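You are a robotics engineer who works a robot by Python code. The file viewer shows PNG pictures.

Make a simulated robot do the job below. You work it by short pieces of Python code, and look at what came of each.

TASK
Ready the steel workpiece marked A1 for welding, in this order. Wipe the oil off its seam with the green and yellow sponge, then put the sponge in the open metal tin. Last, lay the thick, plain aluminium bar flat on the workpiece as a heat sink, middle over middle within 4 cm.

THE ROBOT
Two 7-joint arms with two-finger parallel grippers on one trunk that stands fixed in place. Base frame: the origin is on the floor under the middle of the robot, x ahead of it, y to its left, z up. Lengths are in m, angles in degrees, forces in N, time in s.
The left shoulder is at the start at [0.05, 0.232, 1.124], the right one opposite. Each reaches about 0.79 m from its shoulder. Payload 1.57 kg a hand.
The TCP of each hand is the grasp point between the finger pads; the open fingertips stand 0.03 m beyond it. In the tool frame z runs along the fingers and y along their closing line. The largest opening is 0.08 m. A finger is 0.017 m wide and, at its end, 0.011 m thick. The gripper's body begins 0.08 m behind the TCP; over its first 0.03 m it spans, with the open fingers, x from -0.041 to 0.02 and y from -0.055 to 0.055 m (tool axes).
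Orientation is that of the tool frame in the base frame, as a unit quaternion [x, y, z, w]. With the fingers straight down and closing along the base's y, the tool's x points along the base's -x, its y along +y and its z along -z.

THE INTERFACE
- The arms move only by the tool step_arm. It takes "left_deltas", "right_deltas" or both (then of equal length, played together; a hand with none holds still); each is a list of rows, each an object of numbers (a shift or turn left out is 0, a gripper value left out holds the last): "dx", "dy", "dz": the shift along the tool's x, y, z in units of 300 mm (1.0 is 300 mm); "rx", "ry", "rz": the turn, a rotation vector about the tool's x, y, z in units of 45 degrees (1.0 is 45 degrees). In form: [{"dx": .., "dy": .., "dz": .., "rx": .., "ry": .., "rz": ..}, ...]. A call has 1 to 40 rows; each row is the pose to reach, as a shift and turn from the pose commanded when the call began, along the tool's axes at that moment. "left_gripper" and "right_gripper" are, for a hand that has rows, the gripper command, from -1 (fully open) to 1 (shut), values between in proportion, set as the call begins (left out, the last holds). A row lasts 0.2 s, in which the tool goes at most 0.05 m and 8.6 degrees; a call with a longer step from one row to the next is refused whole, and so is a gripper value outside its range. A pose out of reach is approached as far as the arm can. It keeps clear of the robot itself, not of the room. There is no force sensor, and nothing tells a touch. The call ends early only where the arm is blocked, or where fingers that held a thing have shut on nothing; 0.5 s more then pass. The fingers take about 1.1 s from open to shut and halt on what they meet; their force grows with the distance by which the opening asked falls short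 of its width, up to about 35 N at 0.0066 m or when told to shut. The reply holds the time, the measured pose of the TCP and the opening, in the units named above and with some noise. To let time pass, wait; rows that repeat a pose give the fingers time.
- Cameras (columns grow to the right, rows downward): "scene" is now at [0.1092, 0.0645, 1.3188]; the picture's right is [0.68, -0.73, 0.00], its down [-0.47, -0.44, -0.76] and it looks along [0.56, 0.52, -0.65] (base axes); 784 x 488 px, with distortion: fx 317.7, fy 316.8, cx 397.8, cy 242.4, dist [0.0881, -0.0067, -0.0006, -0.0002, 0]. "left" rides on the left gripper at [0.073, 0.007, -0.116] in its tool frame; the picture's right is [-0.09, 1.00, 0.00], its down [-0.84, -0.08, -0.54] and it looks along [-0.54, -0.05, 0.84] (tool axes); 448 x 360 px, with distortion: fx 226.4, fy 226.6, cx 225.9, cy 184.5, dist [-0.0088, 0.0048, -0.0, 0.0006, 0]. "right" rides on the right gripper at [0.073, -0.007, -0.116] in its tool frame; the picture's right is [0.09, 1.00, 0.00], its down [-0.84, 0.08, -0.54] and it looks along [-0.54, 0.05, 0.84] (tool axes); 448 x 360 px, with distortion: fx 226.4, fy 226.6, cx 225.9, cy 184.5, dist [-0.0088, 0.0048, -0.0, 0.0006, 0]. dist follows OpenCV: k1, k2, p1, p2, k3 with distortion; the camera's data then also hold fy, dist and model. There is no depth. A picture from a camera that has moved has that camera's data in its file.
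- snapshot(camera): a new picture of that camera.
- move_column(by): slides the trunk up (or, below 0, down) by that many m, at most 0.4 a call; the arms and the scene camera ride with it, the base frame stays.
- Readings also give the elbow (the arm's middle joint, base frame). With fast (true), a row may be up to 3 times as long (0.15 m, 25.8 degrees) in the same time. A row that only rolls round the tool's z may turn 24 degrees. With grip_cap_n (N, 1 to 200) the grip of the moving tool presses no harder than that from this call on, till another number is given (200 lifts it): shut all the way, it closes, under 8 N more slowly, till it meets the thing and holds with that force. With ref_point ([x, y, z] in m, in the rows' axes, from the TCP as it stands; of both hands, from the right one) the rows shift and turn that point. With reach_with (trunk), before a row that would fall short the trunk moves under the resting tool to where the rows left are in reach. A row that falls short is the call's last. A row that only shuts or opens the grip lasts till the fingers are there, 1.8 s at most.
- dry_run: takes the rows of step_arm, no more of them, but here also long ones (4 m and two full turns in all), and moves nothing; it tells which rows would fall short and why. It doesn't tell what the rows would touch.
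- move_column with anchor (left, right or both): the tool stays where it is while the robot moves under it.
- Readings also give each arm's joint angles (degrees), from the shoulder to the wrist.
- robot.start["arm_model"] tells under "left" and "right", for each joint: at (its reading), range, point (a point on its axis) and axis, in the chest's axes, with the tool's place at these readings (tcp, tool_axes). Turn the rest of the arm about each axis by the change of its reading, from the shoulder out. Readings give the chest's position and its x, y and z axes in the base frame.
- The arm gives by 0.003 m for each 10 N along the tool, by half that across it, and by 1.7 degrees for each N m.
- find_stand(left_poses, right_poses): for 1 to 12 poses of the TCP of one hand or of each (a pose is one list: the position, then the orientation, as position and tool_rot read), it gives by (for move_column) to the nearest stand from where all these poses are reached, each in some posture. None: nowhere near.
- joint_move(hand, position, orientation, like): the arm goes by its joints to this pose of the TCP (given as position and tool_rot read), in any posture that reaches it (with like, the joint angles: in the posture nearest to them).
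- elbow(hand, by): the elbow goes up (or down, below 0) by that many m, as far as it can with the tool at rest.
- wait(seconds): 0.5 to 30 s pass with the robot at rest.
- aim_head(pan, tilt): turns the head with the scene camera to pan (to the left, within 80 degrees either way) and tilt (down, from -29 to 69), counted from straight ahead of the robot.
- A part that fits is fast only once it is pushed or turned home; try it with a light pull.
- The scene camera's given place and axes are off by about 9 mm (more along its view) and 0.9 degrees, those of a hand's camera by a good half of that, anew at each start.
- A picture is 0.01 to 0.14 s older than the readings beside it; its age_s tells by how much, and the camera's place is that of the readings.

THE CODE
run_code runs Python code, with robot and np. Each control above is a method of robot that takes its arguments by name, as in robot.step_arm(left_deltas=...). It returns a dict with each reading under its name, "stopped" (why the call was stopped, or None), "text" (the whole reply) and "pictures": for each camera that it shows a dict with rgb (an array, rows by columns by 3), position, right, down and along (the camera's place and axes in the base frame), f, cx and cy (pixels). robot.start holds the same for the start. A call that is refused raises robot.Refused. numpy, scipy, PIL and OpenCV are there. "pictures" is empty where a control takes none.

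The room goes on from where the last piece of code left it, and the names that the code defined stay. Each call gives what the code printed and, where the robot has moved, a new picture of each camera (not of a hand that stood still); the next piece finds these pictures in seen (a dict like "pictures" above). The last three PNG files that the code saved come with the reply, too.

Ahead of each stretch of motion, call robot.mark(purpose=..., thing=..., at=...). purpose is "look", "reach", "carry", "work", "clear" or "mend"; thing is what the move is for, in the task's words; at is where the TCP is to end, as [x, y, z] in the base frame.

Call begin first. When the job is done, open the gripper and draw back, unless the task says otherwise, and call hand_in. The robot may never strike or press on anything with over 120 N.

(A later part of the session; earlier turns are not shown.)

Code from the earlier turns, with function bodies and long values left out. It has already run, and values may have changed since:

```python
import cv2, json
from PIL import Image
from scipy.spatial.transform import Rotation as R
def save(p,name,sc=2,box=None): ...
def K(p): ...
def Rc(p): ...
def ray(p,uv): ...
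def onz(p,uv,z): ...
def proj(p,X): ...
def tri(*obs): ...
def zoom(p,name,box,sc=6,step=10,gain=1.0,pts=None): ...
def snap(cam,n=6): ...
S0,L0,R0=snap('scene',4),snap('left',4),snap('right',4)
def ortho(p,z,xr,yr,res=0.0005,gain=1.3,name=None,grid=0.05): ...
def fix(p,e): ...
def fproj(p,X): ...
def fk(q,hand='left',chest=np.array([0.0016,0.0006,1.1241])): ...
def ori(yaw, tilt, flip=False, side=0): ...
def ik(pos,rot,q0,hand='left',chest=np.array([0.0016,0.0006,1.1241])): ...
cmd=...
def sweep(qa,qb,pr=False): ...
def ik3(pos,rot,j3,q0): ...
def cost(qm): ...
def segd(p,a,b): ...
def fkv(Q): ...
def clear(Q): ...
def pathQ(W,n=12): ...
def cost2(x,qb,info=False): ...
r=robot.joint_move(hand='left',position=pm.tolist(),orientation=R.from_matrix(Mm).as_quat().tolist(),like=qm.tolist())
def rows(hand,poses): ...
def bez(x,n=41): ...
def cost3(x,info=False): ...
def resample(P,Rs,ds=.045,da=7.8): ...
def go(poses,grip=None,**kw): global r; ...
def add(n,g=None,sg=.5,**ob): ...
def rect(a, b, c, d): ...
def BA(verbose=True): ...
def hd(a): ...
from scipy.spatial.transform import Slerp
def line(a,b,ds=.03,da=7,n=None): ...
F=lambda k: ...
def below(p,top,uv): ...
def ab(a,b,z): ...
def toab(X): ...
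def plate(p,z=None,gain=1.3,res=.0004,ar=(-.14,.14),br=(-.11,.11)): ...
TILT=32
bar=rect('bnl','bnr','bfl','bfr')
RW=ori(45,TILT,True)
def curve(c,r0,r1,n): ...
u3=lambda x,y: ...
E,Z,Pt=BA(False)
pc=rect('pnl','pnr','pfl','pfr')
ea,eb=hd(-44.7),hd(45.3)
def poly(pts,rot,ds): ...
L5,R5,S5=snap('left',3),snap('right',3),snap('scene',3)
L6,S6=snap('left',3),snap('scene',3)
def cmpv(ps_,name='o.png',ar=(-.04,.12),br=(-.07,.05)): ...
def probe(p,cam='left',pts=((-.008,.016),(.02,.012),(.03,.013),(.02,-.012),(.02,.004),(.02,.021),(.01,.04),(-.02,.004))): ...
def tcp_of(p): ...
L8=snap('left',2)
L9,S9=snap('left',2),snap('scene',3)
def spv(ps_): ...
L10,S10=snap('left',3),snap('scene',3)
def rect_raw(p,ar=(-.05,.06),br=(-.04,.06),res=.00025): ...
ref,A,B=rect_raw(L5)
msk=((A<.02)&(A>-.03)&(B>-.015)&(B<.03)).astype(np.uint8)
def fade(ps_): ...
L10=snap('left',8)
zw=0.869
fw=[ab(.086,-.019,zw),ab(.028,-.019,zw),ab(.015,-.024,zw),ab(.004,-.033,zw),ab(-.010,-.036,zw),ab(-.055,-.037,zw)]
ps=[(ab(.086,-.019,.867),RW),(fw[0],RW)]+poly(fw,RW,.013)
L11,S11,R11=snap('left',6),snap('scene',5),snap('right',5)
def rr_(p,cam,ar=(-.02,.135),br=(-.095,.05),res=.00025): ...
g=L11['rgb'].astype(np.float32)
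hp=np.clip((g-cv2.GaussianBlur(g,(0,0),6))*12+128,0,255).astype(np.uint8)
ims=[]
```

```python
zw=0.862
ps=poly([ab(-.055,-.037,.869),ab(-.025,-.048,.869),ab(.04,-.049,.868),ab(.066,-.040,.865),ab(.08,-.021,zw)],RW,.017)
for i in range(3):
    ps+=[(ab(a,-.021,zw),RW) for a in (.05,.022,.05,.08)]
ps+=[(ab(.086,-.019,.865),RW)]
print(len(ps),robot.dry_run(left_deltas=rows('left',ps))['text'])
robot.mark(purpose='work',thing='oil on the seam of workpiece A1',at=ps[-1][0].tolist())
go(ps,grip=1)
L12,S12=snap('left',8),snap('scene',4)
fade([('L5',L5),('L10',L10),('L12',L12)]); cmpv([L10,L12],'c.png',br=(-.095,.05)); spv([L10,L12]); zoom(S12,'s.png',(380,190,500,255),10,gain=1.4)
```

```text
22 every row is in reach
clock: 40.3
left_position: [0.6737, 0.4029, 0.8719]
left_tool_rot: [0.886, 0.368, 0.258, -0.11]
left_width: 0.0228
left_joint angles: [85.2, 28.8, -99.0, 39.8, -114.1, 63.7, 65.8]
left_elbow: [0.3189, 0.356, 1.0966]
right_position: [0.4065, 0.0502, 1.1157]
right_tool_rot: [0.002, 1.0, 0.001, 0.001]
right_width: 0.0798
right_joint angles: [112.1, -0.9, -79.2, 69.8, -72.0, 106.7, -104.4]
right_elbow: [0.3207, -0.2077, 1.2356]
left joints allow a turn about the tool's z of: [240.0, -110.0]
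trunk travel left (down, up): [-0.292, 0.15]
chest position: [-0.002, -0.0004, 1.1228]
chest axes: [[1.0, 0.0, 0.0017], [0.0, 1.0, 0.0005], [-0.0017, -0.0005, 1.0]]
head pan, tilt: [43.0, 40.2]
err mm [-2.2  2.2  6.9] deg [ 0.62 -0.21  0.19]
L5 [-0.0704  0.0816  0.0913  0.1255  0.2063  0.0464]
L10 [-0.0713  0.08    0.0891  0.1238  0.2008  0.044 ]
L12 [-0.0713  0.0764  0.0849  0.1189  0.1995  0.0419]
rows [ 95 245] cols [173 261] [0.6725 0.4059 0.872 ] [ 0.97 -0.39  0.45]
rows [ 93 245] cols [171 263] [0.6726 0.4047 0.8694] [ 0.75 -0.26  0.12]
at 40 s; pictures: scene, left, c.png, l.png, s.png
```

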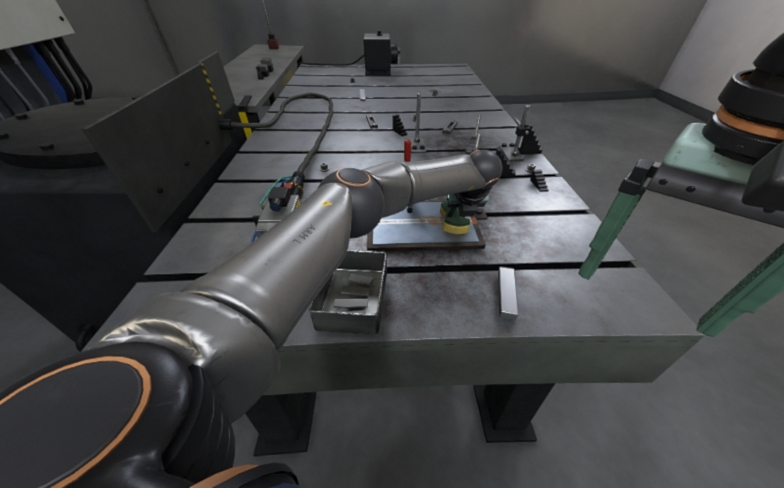

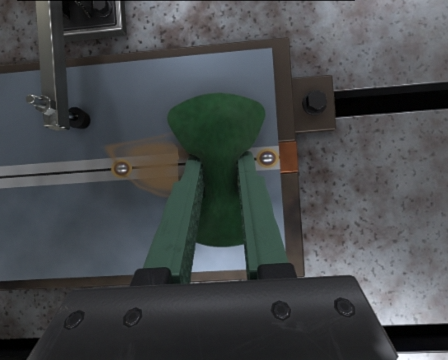

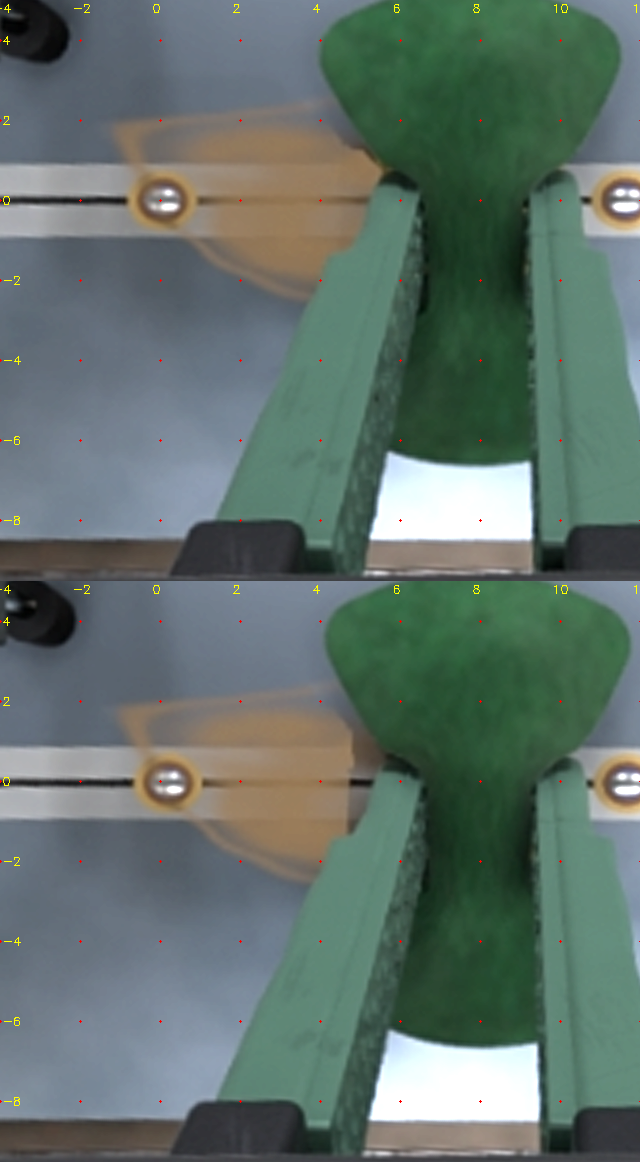

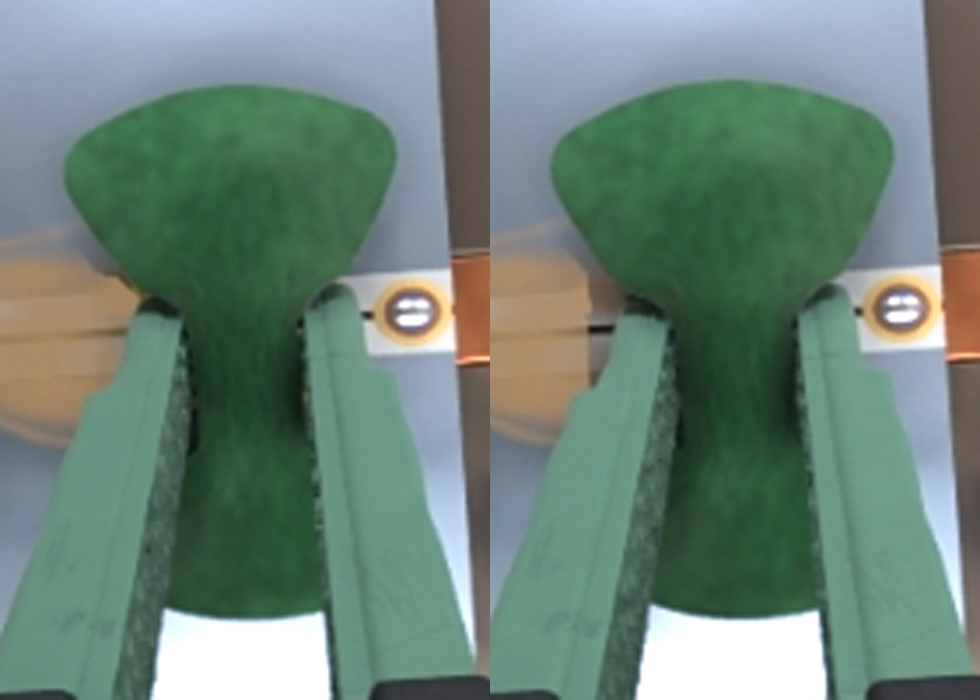

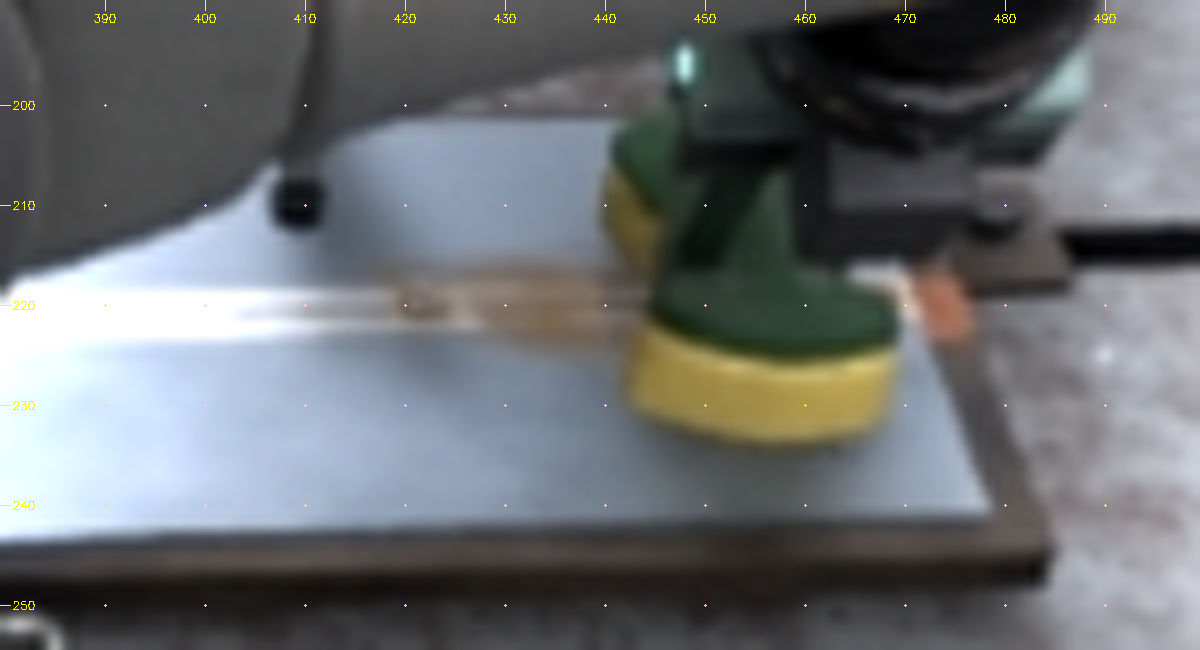

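```python
def reg_(p):
    im,_,_=rect_raw(p); Wm=np.eye(2,3,dtype=np.float32)
    _,Wm=cv2.findTransformECC(ref[...,0],im[...,0],Wm,cv2.MOTION_EUCLIDEAN,(3,200,1e-6),msk,9)
    return cv2.warpAffine(im,Wm,im.shape[1::-1],flags=cv2.INTER_LINEAR+cv2.WARP_INVERSE_MAP)
def seam(ps_):
  ims=[]
  for n,p in ps_:
    im=reg_(p); g=(im.mean(2)/255)**2.2; o=[];c_=[]
    for a0,a1 in((-.03,-.015),(.011,.016),(.016,.022),(.022,.028),(.028,.034),(.034,.040),(.040,.045)):
        sel=(A[0]>a0)&(A[0]<a1); pr=g[:,sel].mean(1); b=B[:,0]
        w=abs(b)<.003; i=np.where(w)[0][pr[w].argmin()]
        base=(pr[i-14:i-9].mean()+pr[i+10:i+15].mean())/2; o.append((base-pr[i-8:i+9]).sum())
        q=im[(b<-.003)&(b>-.008)][:,sel].mean((0,1)); c_.append((q[0]-q[2])/q.sum())
    print(n,(np.array(o[1:])/o[0]).round(2),np.round(c_,3)); ims.append(np.clip(im*2.3,0,255).astype(np.uint8)[100:380,120:])
  while len(ims)%3: ims.append(ims[0]*0)
  save(np.vstack([np.hstack(ims[i:i+3]) for i in range(0,len(ims),3)]),'o.png',1.5)
seam([('L5',L5),('L6',L6),('L8',L8),('L9',L9),('L10',L10),('L12',L12)])
```

```text
L5 [0.39 0.18 0.11 0.07 0.05 0.17] [-0.007  0.096  0.15   0.157  0.168  0.059 -0.065]
L6 [0.35 0.17 0.11 0.08 0.1  0.13] [-0.005  0.096  0.15   0.156  0.167  0.018 -0.067]
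L8 [0.4  0.2  0.14 0.09 0.11 0.19] [-0.001  0.084  0.14   0.149  0.16   0.147  0.117]
L9 [0.39 0.18 0.13 0.08 0.1  0.24] [-0.004  0.091  0.144  0.151  0.162  0.145  0.102]
L10 [0.41 0.19 0.13 0.09 0.09 0.19] [-0.007  0.087  0.142  0.152  0.164  0.148  0.12 ]
L12 [0.39 0.18 0.13 0.08 0.11 0.2 ] [-0.008  0.087  0.142  0.151  0.163  0.144  0.116]
at 40 s; pictures: o.png
```

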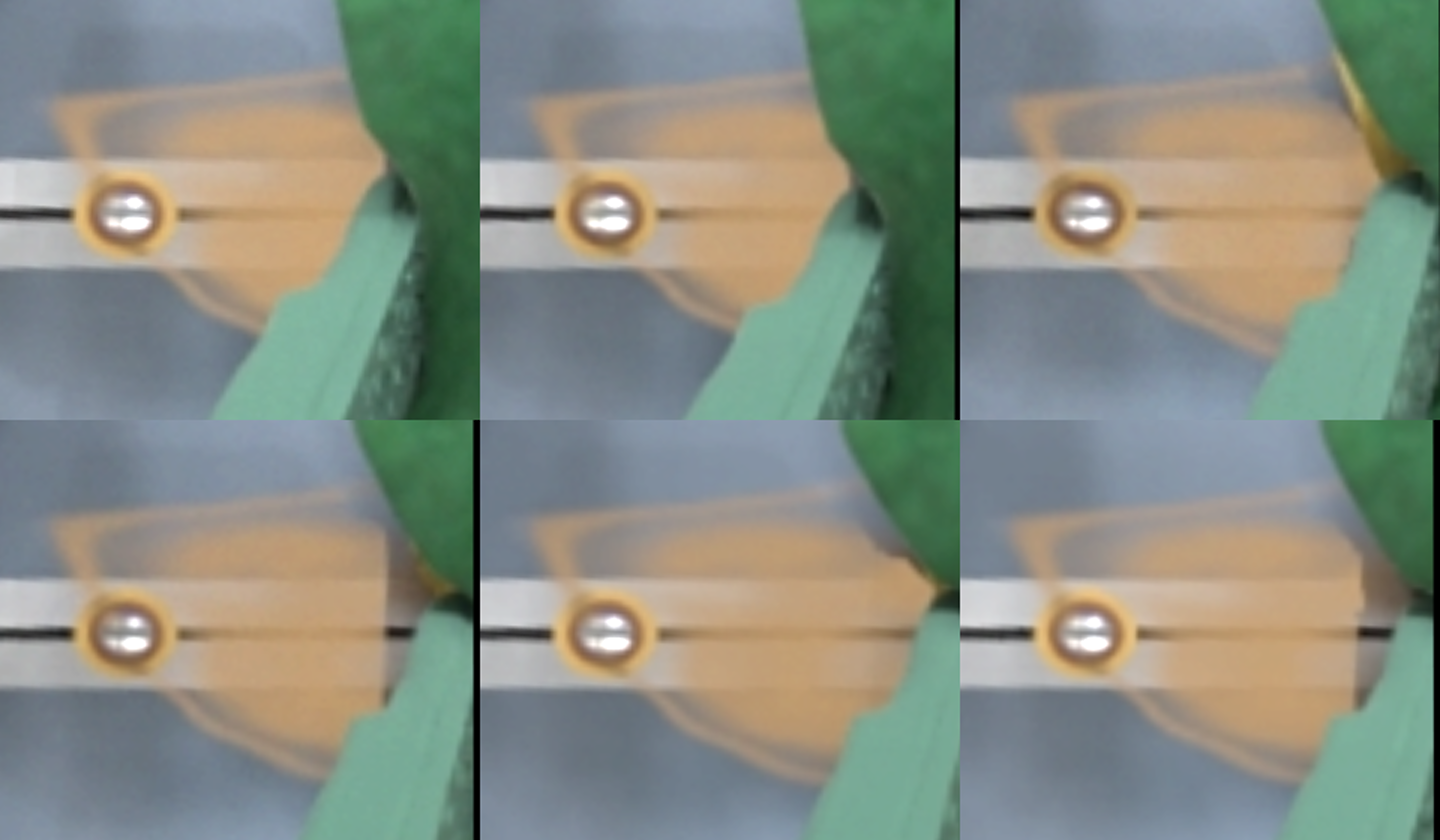

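```python
tinc=rect('tinnl','tinnr','tinfl','tinfr')
RT=ori(38.7,TILT,True); T1=tinc-0.010*hd(38.7); T1[2]=0.935
c0=cmd['left'][0].copy(); c0[2]=0.871
ps=[(c0,RW)]+curve([c0,c0+[-.02,0,.09],T1+[.05,0,.04],T1],RW,RT,10)
for p,_ in ps: print(p)
print(robot.dry_run(left_deltas=rows('left',ps+[(np.r_[T1[:2],.866],RT)]))['text'])
robot.mark(purpose='carry',thing='green and yellow sponge',at=[float(T1[0]),float(T1[1]),0.866])
go(ps,grip=0.05)
L13,S13,R13=snap('left',3),snap('scene',6),snap('right',6)
save(np.clip(L13['rgb']*1.7,0,255).astype(np.uint8),'l.png',3); zoom(R13,'r.png',(340,160,448,250),10,gain=1.0); zoom(S13,'s.png',(360,190,500,255),10,gain=1.4)
```

```text
tinnl [0.351  0.4229 0.8754] hd 38.6 38.7 size 0.1575 0.1151
[0.6759 0.4007 0.871 ]
[0.6645 0.4011 0.8941]
[0.6394 0.4024 0.9154]
[0.605  0.4042 0.932 ]
[0.5649 0.4063 0.9438]
[0.5221 0.4086 0.9516]
[0.4788 0.4109 0.9555]
[0.437  0.4131 0.956 ]
[0.3989 0.4149 0.9529]
[0.3666 0.4161 0.9461]
[0.3432 0.4167 0.935 ]
every row is in reach
clock: 43.0
left_position: [0.3417, 0.4167, 0.9357]
left_tool_rot: [0.907, 0.318, 0.26, -0.091]
left_width: 0.0399
left_joint angles: [97.3, 97.2, -99.2, 140.2, -124.0, 85.2, 83.3]
left_elbow: [0.0358, 0.5268, 1.118]
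right_position: [0.4071, 0.0497, 1.1165]
right_tool_rot: [0.002, 1.0, 0.001, 0.0]
right_width: 0.0798
right_joint angles: [112.1, -0.9, -79.2, 69.8, -72.0, 106.7, -104.4]
right_elbow: [0.3207, -0.2077, 1.2356]
left joints allow a turn about the tool's z of: [250.0, -90.0]
trunk travel left (down, up): [-0.292, 0.15]
chest position: [0.0003, 0.0007, 1.1238]
chest axes: [[1.0, 0.0, -0.0001], [0.0, 1.0, 0.0], [0.0001, 0.0, 1.0]]
head pan, tilt: [43.0, 40.2]
err mm [-1.5  0.   0.7] deg [-0.02  0.   -0.06]
at 43 s; pictures: scene, left, l.png, r.png, s.png
```

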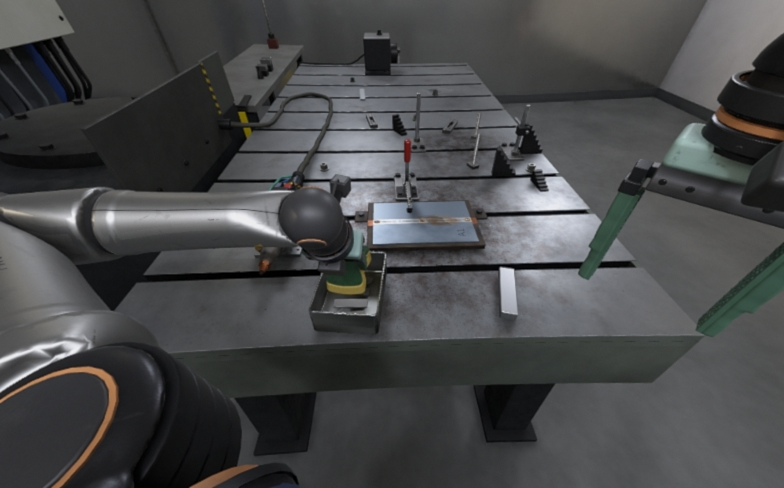

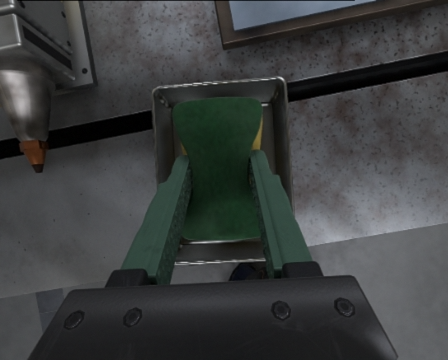

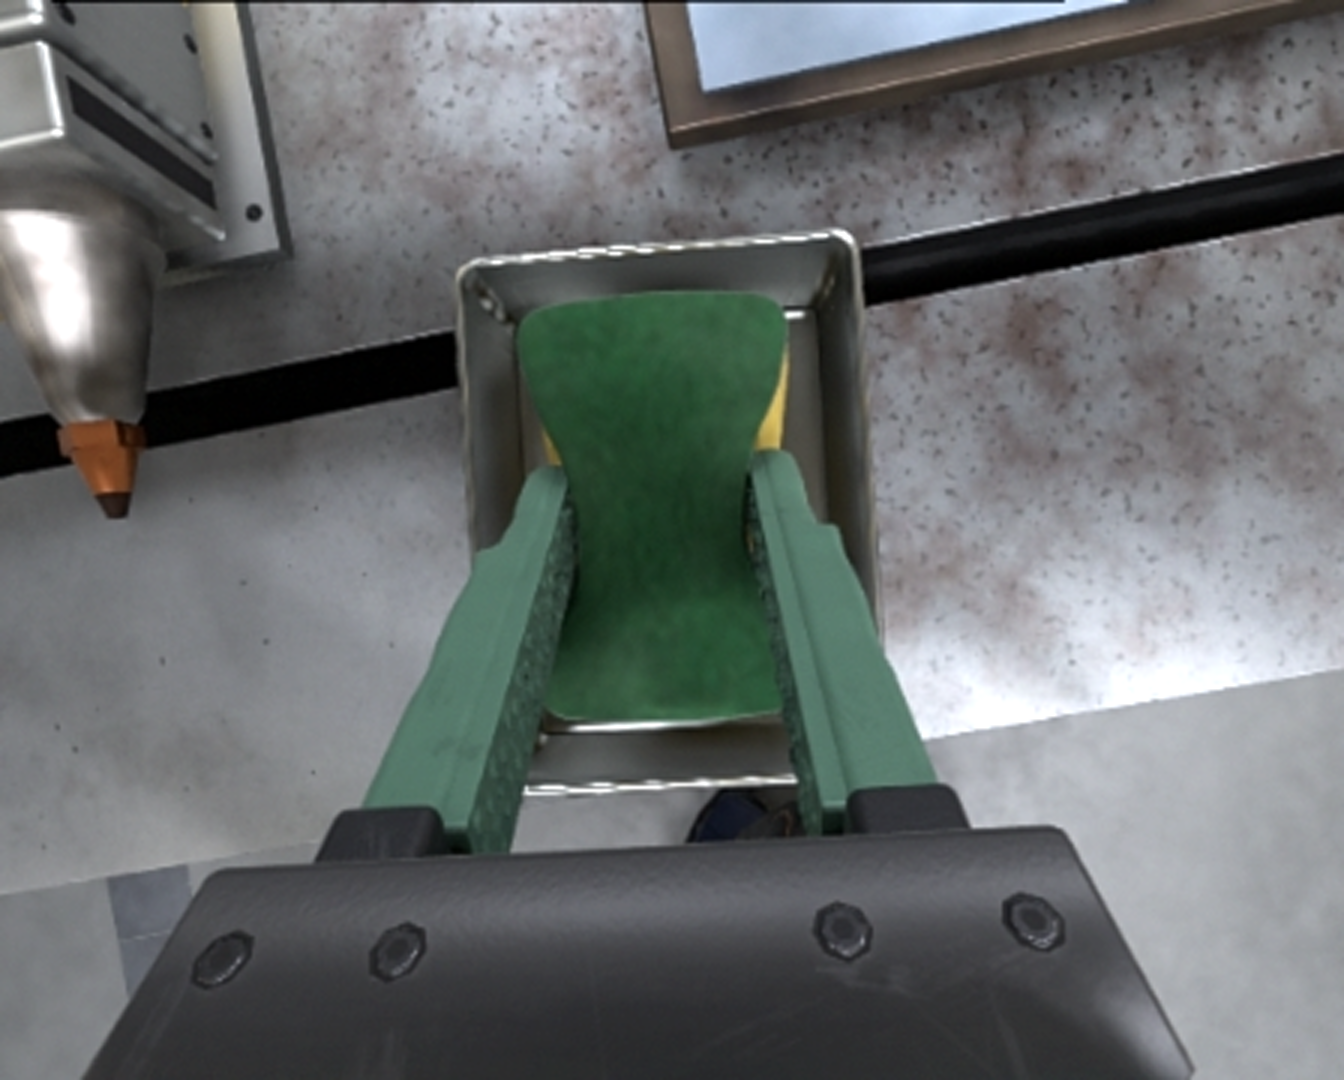

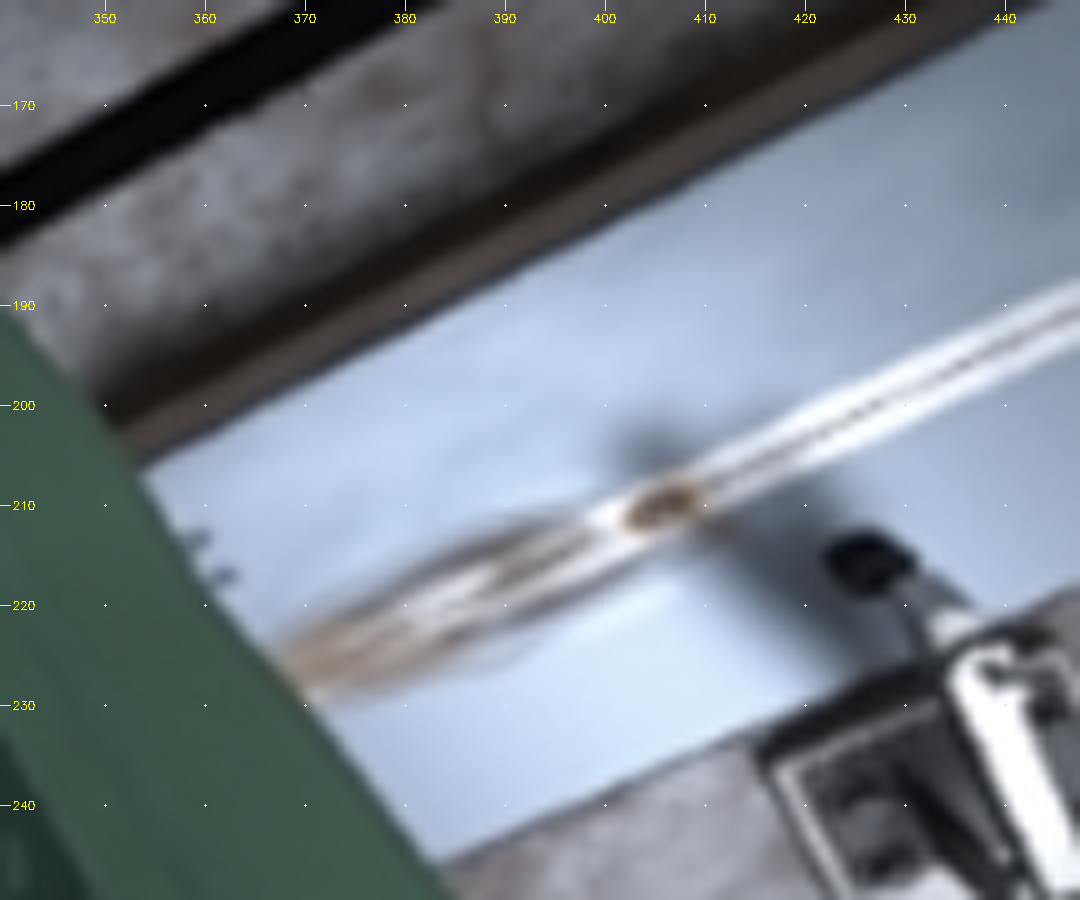

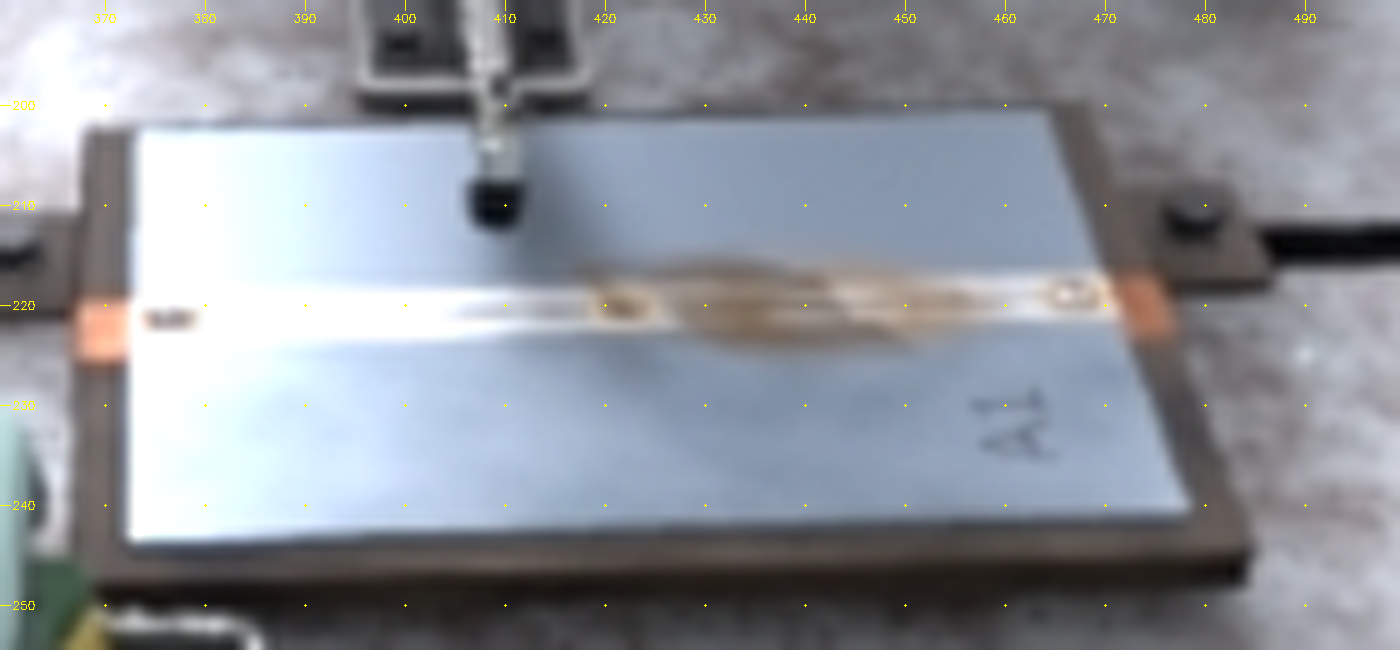

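```python
p=fix(L13,E['left']); fl,fr=onz(p,u3(457,263),Z['tin']),onz(p,u3(856,230),Z['tin']); nr=onz(p,u3(660,785),Z['tin'])
t=np.array(r['left_position']); print('lateral',(fl-t)@hd(128.7),(fr-t)@hd(128.7),'along',(fl-t)@hd(38.7),(nr-t)@hd(38.7))
off=((fl+fr)/2-t)@hd(128.7); assert abs(off)<.006
T2=T1+0.6*off*hd(128.7); T2[2]=0.869
robot.mark(purpose='carry',thing='green and yellow sponge',at=T2.tolist())
go([(np.r_[T2[:2],z],RT) for z in (.912,.888,.875,.869)])
robot.mark(purpose='clear',thing='green and yellow sponge',at=[float(T2[0]),float(T2[1]),0.93])
go([(T2,RT)],grip=-0.72)
L14=snap('left',2); save(np.clip(L14['rgb']*1.8,0,255).astype(np.uint8),'l0.png',2)
BT=30; RB=ori(30.5,BT,True); B1=bar-0.0125*hd(30.5); B1[2]=0.905
if r['left_width']>0.066 and not r['stopped']:
    U=np.r_[T2[:2],0.90]
    ps=[(np.r_[T2[:2],.882],RT),(U,RT)]+curve([U,U+[0,0,.085],B1+[-.03,.03,.06],B1],RT,RB,9)
    for p,_ in ps: print(p)
    d=robot.dry_run(left_deltas=rows('left',ps+[(np.r_[B1[:2],.85],RB)]))['text']; print(d)
    if d.startswith('every'):
        robot.mark(purpose='reach',thing='thick plain aluminium bar',at=[float(B1[0]),float(B1[1]),0.85])
        go(ps)
        L15,S15=snap('left',3),snap('scene',3); zoom(L15,'l.png',(150,80,300,260),6,gain=1.4); zoom(S15,'s.png',(300,240,400,345),7,gain=1.5)
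```

```text
lateral 0.05904009007680605 -0.05963510139757967 along 0.09170411268783966 -0.06759797655786252
clock: 44.0
left_position: [0.342, 0.4173, 0.8723]
left_tool_rot: [0.907, 0.317, 0.26, -0.092]
left_width: 0.0397
left_joint angles: [87.9, 94.7, -107.2, 137.5, -137.4, 75.4, 91.2]
left_elbow: [0.043, 0.5293, 1.1178]
right_position: [0.4069, 0.0495, 1.1166]
right_tool_rot: [0.002, 1.0, 0.001, 0.0]
right_width: 0.0798
right_joint angles: [112.1, -0.9, -79.2, 69.9, -72.1, 106.6, -104.4]
right_elbow: [0.3214, -0.2069, 1.2389]
left joints allow a turn about the tool's z of: [260.0, -80.0]
trunk travel left (down, up): [-0.292, 0.15]
chest position: [0.0001, 0.0005, 1.1238]
chest axes: [[1.0, 0.0, 0.0001], [0.0, 1.0, 0.0002], [-0.0001, -0.0002, 1.0]]
head pan, tilt: [43.0, 40.2]
err mm [-1.3  0.8  3.3] deg [ 0.11  0.05 -0.14]
clock: 44.8
left_position: [0.3422, 0.4162, 0.8689]
left_tool_rot: [0.907, 0.318, 0.26, -0.093]
left_width: 0.0686
left_joint angles: [87.7, 94.6, -107.3, 137.5, -137.5, 75.3, 91.4]
left_elbow: [0.043, 0.5293, 1.1178]
right_position: [0.407, 0.0496, 1.1164]
right_tool_rot: [0.002, 1.0, 0.001, 0.0]
right_width: 0.0798
right_joint angles: [112.1, -0.9, -79.2, 69.9, -72.1, 106.6, -104.4]
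right_elbow: [0.323, -0.2085, 1.2348]
left joints allow a turn about the tool's z of: [260.0, -80.0]
trunk travel left (down, up): [-0.292, 0.15]
chest position: [0.0002, 0.0007, 1.1237]
chest axes: [[1.0, 0.0, 0.0], [0.0, 1.0, 0.0], [0.0, 0.0, 1.0]]
head pan, tilt: [43.0, 40.2]
err mm [-1.1 -0.3 -0.1] deg [ 0.19  0.07 -0.  ]
[0.3433 0.4165 0.882 ]
[0.3433 0.4165 0.9   ]
[0.35   0.4096 0.9252]
[0.3707 0.3885 0.9441]
[0.3985 0.36   0.9539]
[0.4295 0.3283 0.957 ]
[0.4614 0.2957 0.9548]
[0.4921 0.2643 0.9482]
[0.5199 0.236  0.9374]
[0.5425 0.2129 0.9229]
[0.5571 0.1982 0.905 ]
every row is in reach
clock: 47.5
left_position: [0.5562, 0.1976, 0.9063]
left_tool_rot: [0.932, 0.254, 0.25, -0.07]
left_width: 0.0686
left_joint angles: [92.5, 33.4, -100.2, 93.4, -118.7, 82.6, 94.7]
left_elbow: [0.3077, 0.3791, 1.1289]
right_position: [0.4068, 0.0497, 1.1165]
right_tool_rot: [0.001, 1.0, 0.0, 0.001]
right_width: 0.0798
right_joint angles: [112.2, -0.9, -79.4, 69.9, -71.9, 106.5, -104.5]
right_elbow: [0.3203, -0.2087, 1.2372]
left joints allow a turn about the tool's z of: [270.0, -110.0]
trunk travel left (down, up): [-0.292, 0.15]
chest position: [0.0001, 0.0007, 1.1238]
chest axes: [[1.0, 0.0, 0.0002], [0.0, 1.0, -0.0001], [-0.0002, 0.0001, 1.0]]
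head pan, tilt: [43.0, 40.2]
err mm [-0.9 -0.6  1.3] deg [0.22 0.03 0.04]
at 47 s; pictures: scene, left, l0.png, l.png, s.png
```

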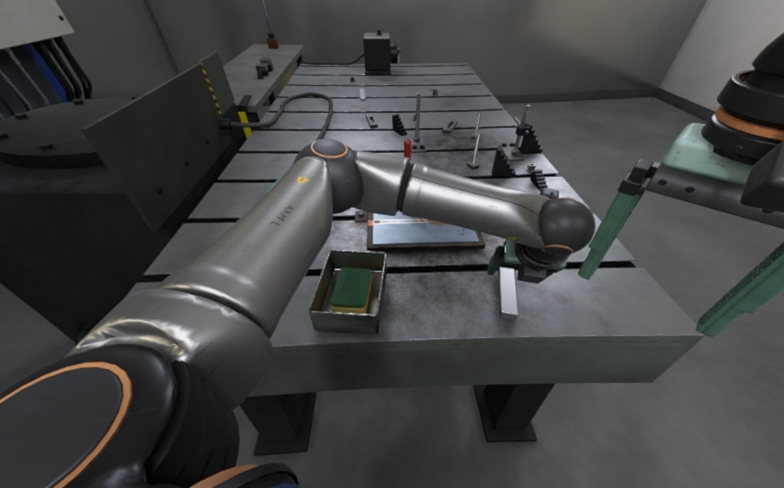

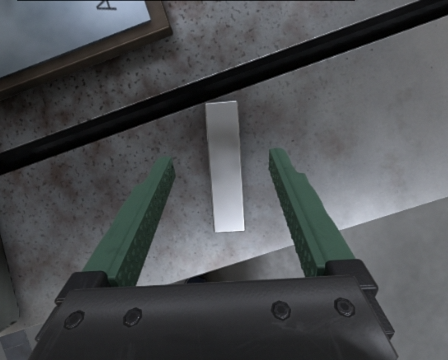

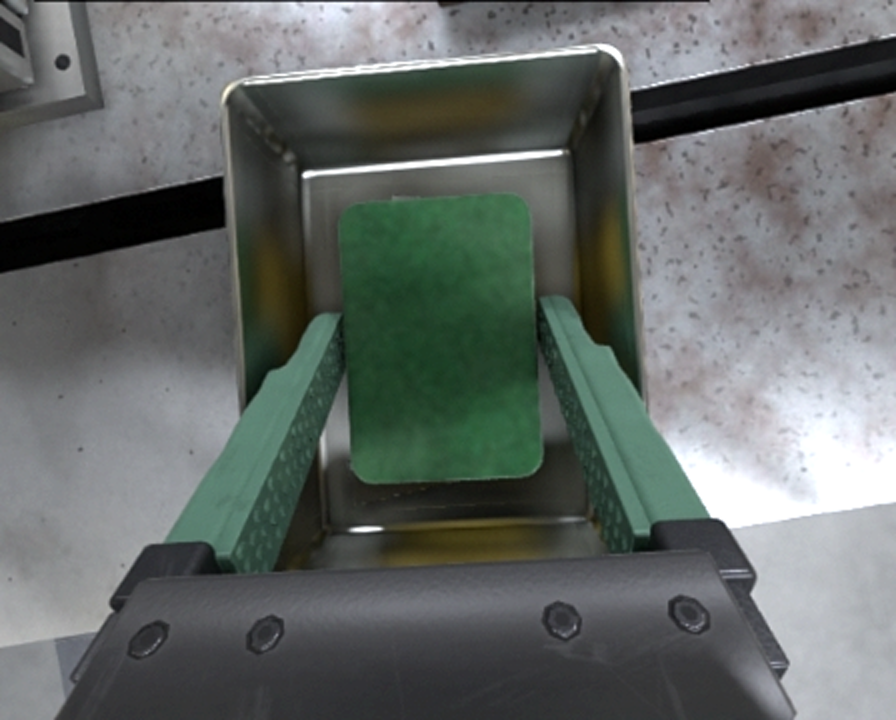

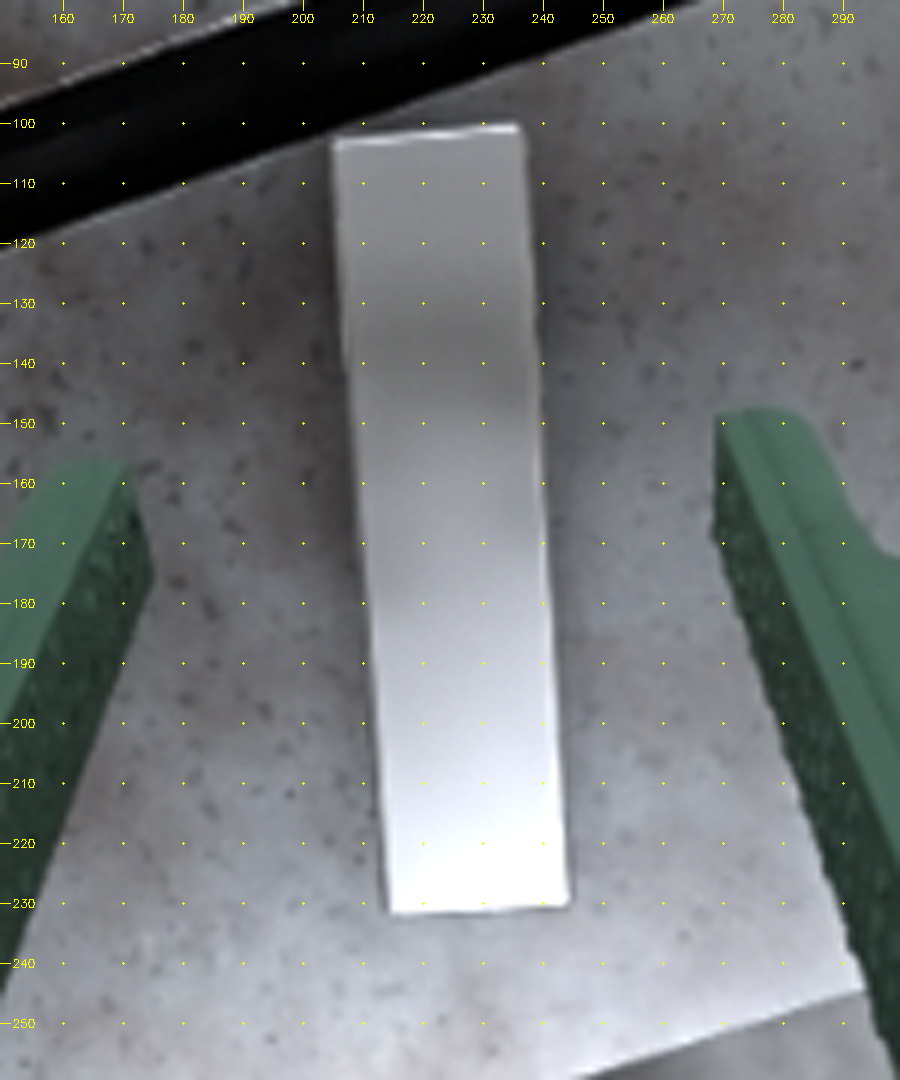

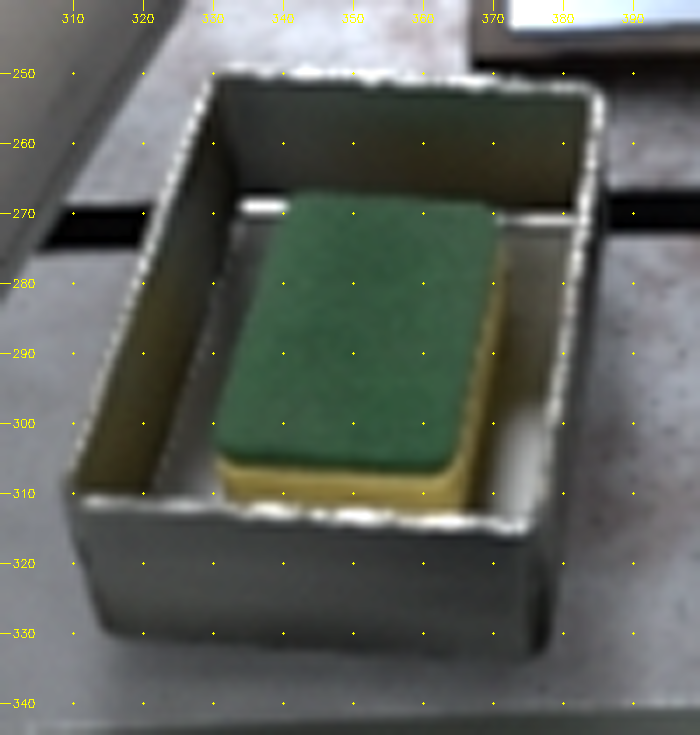

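```python
p=fix(L15,E['left']); cs=np.array([onz(p,uv,Z['bar']) for uv in((214.3,232),(244.7,230.5),(204.8,102.3),(236.5,100))])
bc=cs.mean(0); u=(cs[2]+cs[3]-cs[0]-cs[1])/2; bh=np.degrees(np.arctan2(u[1],u[0])); print(bc,bh,np.linalg.norm(u),bar)
RB=ori(bh,BT,True); GB=(bc+bar)/2-0.0125*hd(bh); GB[2]=0.850
for h in (-44.7,-30,bh):
    PL=ab(0,-.022,.868)-0.0125*hd(h)
    print(h,robot.dry_run(left_deltas=rows('left',[(GB,RB)]+curve([GB,GB+[0,0,.08],PL+[0,0,.06],PL],RB,ori(h,BT,True),12)))['text'],ik(PL,ori(h,BT,True),r['left_joint angles']))
robot.mark(purpose='reach',thing='thick plain aluminium bar',at=GB.tolist())
go([(np.r_[GB[:2],z],RB) for z in (.88,.86,.85)],grip=-0.25)
if not r['stopped'] and abs(r['left_position'][2]-.851)<.003:
    go([(GB,RB)],grip=1,grip_cap_n=35)
L16=snap('left',3)
```

```text
[0.5675 0.2043 0.8356] 30.574440339253776 0.11970061864575796 [0.5679 0.2046 0.8349]
-44.7 every row is in reach (array([ 74.6,  44.3, -64. ,  25.9, -80.3,  74.8, -69.7]), 0.0, [[0.269, 0.425, 1.073], [0.529, 0.542, 1.05]])
-30 every row is in reach (array([ 71.7,  54.2, -70.3,  48. , -81. ,  63.3, -43.1]), 0.0, [[0.232, 0.46, 1.072], [0.511, 0.518, 1.05]])
30.574440339253776 every row is in reach (array([  87.2,   54.3, -100.5,   71.1, -112.9,   58.7,   57.1]), 0.0, [[0.239, 0.46, 1.111], [0.512, 0.399, 1.05]])
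clock: 48.4
left_position: [0.5552, 0.2009, 0.851]
left_tool_rot: [0.931, 0.257, 0.251, -0.069]
left_width: 0.0509
left_joint angles: [86.6, 32.5, -102.5, 91.3, -124.2, 78.0, 97.6]
left_elbow: [0.3085, 0.3747, 1.103]
right_position: [0.4067, 0.0499, 1.1165]
right_tool_rot: [0.001, 1.0, 0.0, 0.001]
right_width: 0.0798
right_joint angles: [112.2, -0.8, -79.4, 69.9, -71.9, 106.5, -104.5]
right_elbow: [0.3203, -0.2087, 1.2372]
left joints allow a turn about the tool's z of: [280.0, -80.0]
trunk travel left (down, up): [-0.292, 0.15]
chest position: [-0.0, 0.0009, 1.1238]
chest axes: [[1.0, 0.0, 0.0003], [0.0, 1.0, -0.0002], [-0.0003, 0.0002, 1.0]]
head pan, tilt: [43.0, 40.2]
err mm [-1.7  2.8  1. ] deg [ 0.06 -0.16  0.28]
clock: 49.2
left_position: [0.5561, 0.1979, 0.8505]
left_tool_rot: [0.931, 0.254, 0.251, -0.07]
left_width: 0.0293
left_joint angles: [86.6, 32.3, -102.5, 91.2, -124.2, 78.0, 97.3]
left_elbow: [0.3097, 0.3734, 1.1046]
right_position: [0.407, 0.0496, 1.1164]
right_tool_rot: [0.002, 1.0, 0.001, 0.0]
right_width: 0.0798
right_joint angles: [112.2, -0.8, -79.4, 69.9, -71.9, 106.5, -104.5]
right_elbow: [0.3203, -0.2087, 1.2372]
left joints allow a turn about the tool's z of: [280.0, -80.0]
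trunk travel left (down, up): [-0.292, 0.15]
chest position: [0.0002, 0.0007, 1.1237]
chest axes: [[1.0, 0.0, 0.0], [0.0, 1.0, 0.0], [0.0, 0.0, 1.0]]
head pan, tilt: [43.0, 40.2]
err mm [-0.8 -0.2  0.5] deg [ 0.25 -0.11 -0.01]
at 49 s; pictures: scene, left
```

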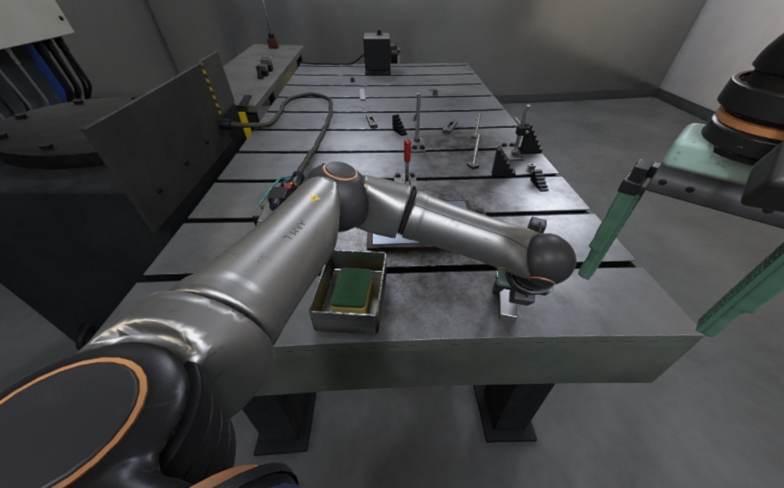

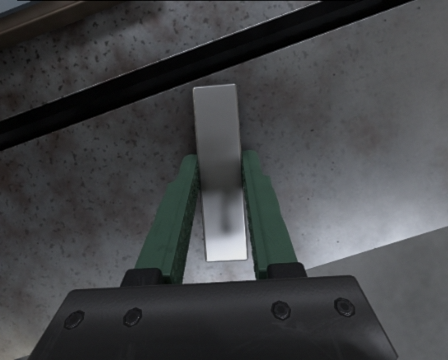

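```python
h=-44.7; RP=ori(h,BT,True); PL=ab(-.005,-.022,.867)-0.0125*hd(h); PH=PL+[0,0,.014]
ps=curve([GB,GB+[0,0,.085],PH+[-.015,-.02,.04],PH],RB,RP,13)
sl=Slerp([0,1],R.concatenate([RB,RP])); w=[0,.04,.13,.235,.34,.445,.55,.655,.76,.865,.955,1,1]
ps=[(p,sl(v)) for (p,_),v in zip(ps,w)]
for p,q in ps: print(toab(p))
d=robot.dry_run(left_deltas=rows('left',ps+[(PL,RP)]))['text']; print(d)
if d.startswith('every'):
    robot.mark(purpose='carry',thing='thick plain aluminium bar',at=PL.tolist())
    go(ps)
    L17,S17=snap('left',4),snap('scene',4); save(np.clip(L17['rgb']*1.6,0,255).astype(np.uint8),'l.png',3); zoom(S17,'s.png',(360,180,500,255),9,gain=1.4)
```

```text
[ 0.1419 -0.2441  0.866 ]
[ 0.1343 -0.2345  0.8819]
[ 0.1222 -0.219   0.8942]
[ 0.1075 -0.2     0.9028]
[ 0.0912 -0.1788  0.9084]
[ 0.0741 -0.1564  0.9116]
[ 0.0569 -0.1335  0.9126]
[ 0.04   -0.1107  0.9118]
[ 0.024  -0.0887  0.9092]
[ 0.0095 -0.068   0.9051]
[-0.003  -0.0493  0.8993]
[-0.0127 -0.0334  0.8916]
[-0.0175 -0.022   0.881 ]
every row is in reach
clock: 52.3
left_position: [0.599, 0.4722, 0.8818]
left_tool_rot: [0.894, -0.365, 0.242, 0.097]
left_width: 0.0293
left_joint angles: [81.9, 47.4, -87.1, 29.0, -61.8, 71.0, -69.3]
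left_elbow: [0.2635, 0.4359, 1.0942]
right_position: [0.4069, 0.0498, 1.1165]
right_tool_rot: [0.001, 1.0, 0.0, 0.0]
right_width: 0.0798
right_joint angles: [112.2, -0.8, -79.4, 70.0, -71.9, 106.5, -104.4]
right_elbow: [0.3203, -0.2087, 1.2372]
left joints allow a turn about the tool's z of: [100.0, -240.0]
trunk travel left (down, up): [-0.292, 0.15]
chest position: [0.0002, 0.0009, 1.1242]
chest axes: [[1.0, 0.0, 0.0001], [0.0, 1.0, -0.0002], [-0.0001, 0.0002, 1.0]]
head pan, tilt: [43.0, 40.2]
err mm [-1.3  0.8  0.8] deg [-0.02 -0.28  0.33]
at 52 s; pictures: scene, left, l.png, s.png
```

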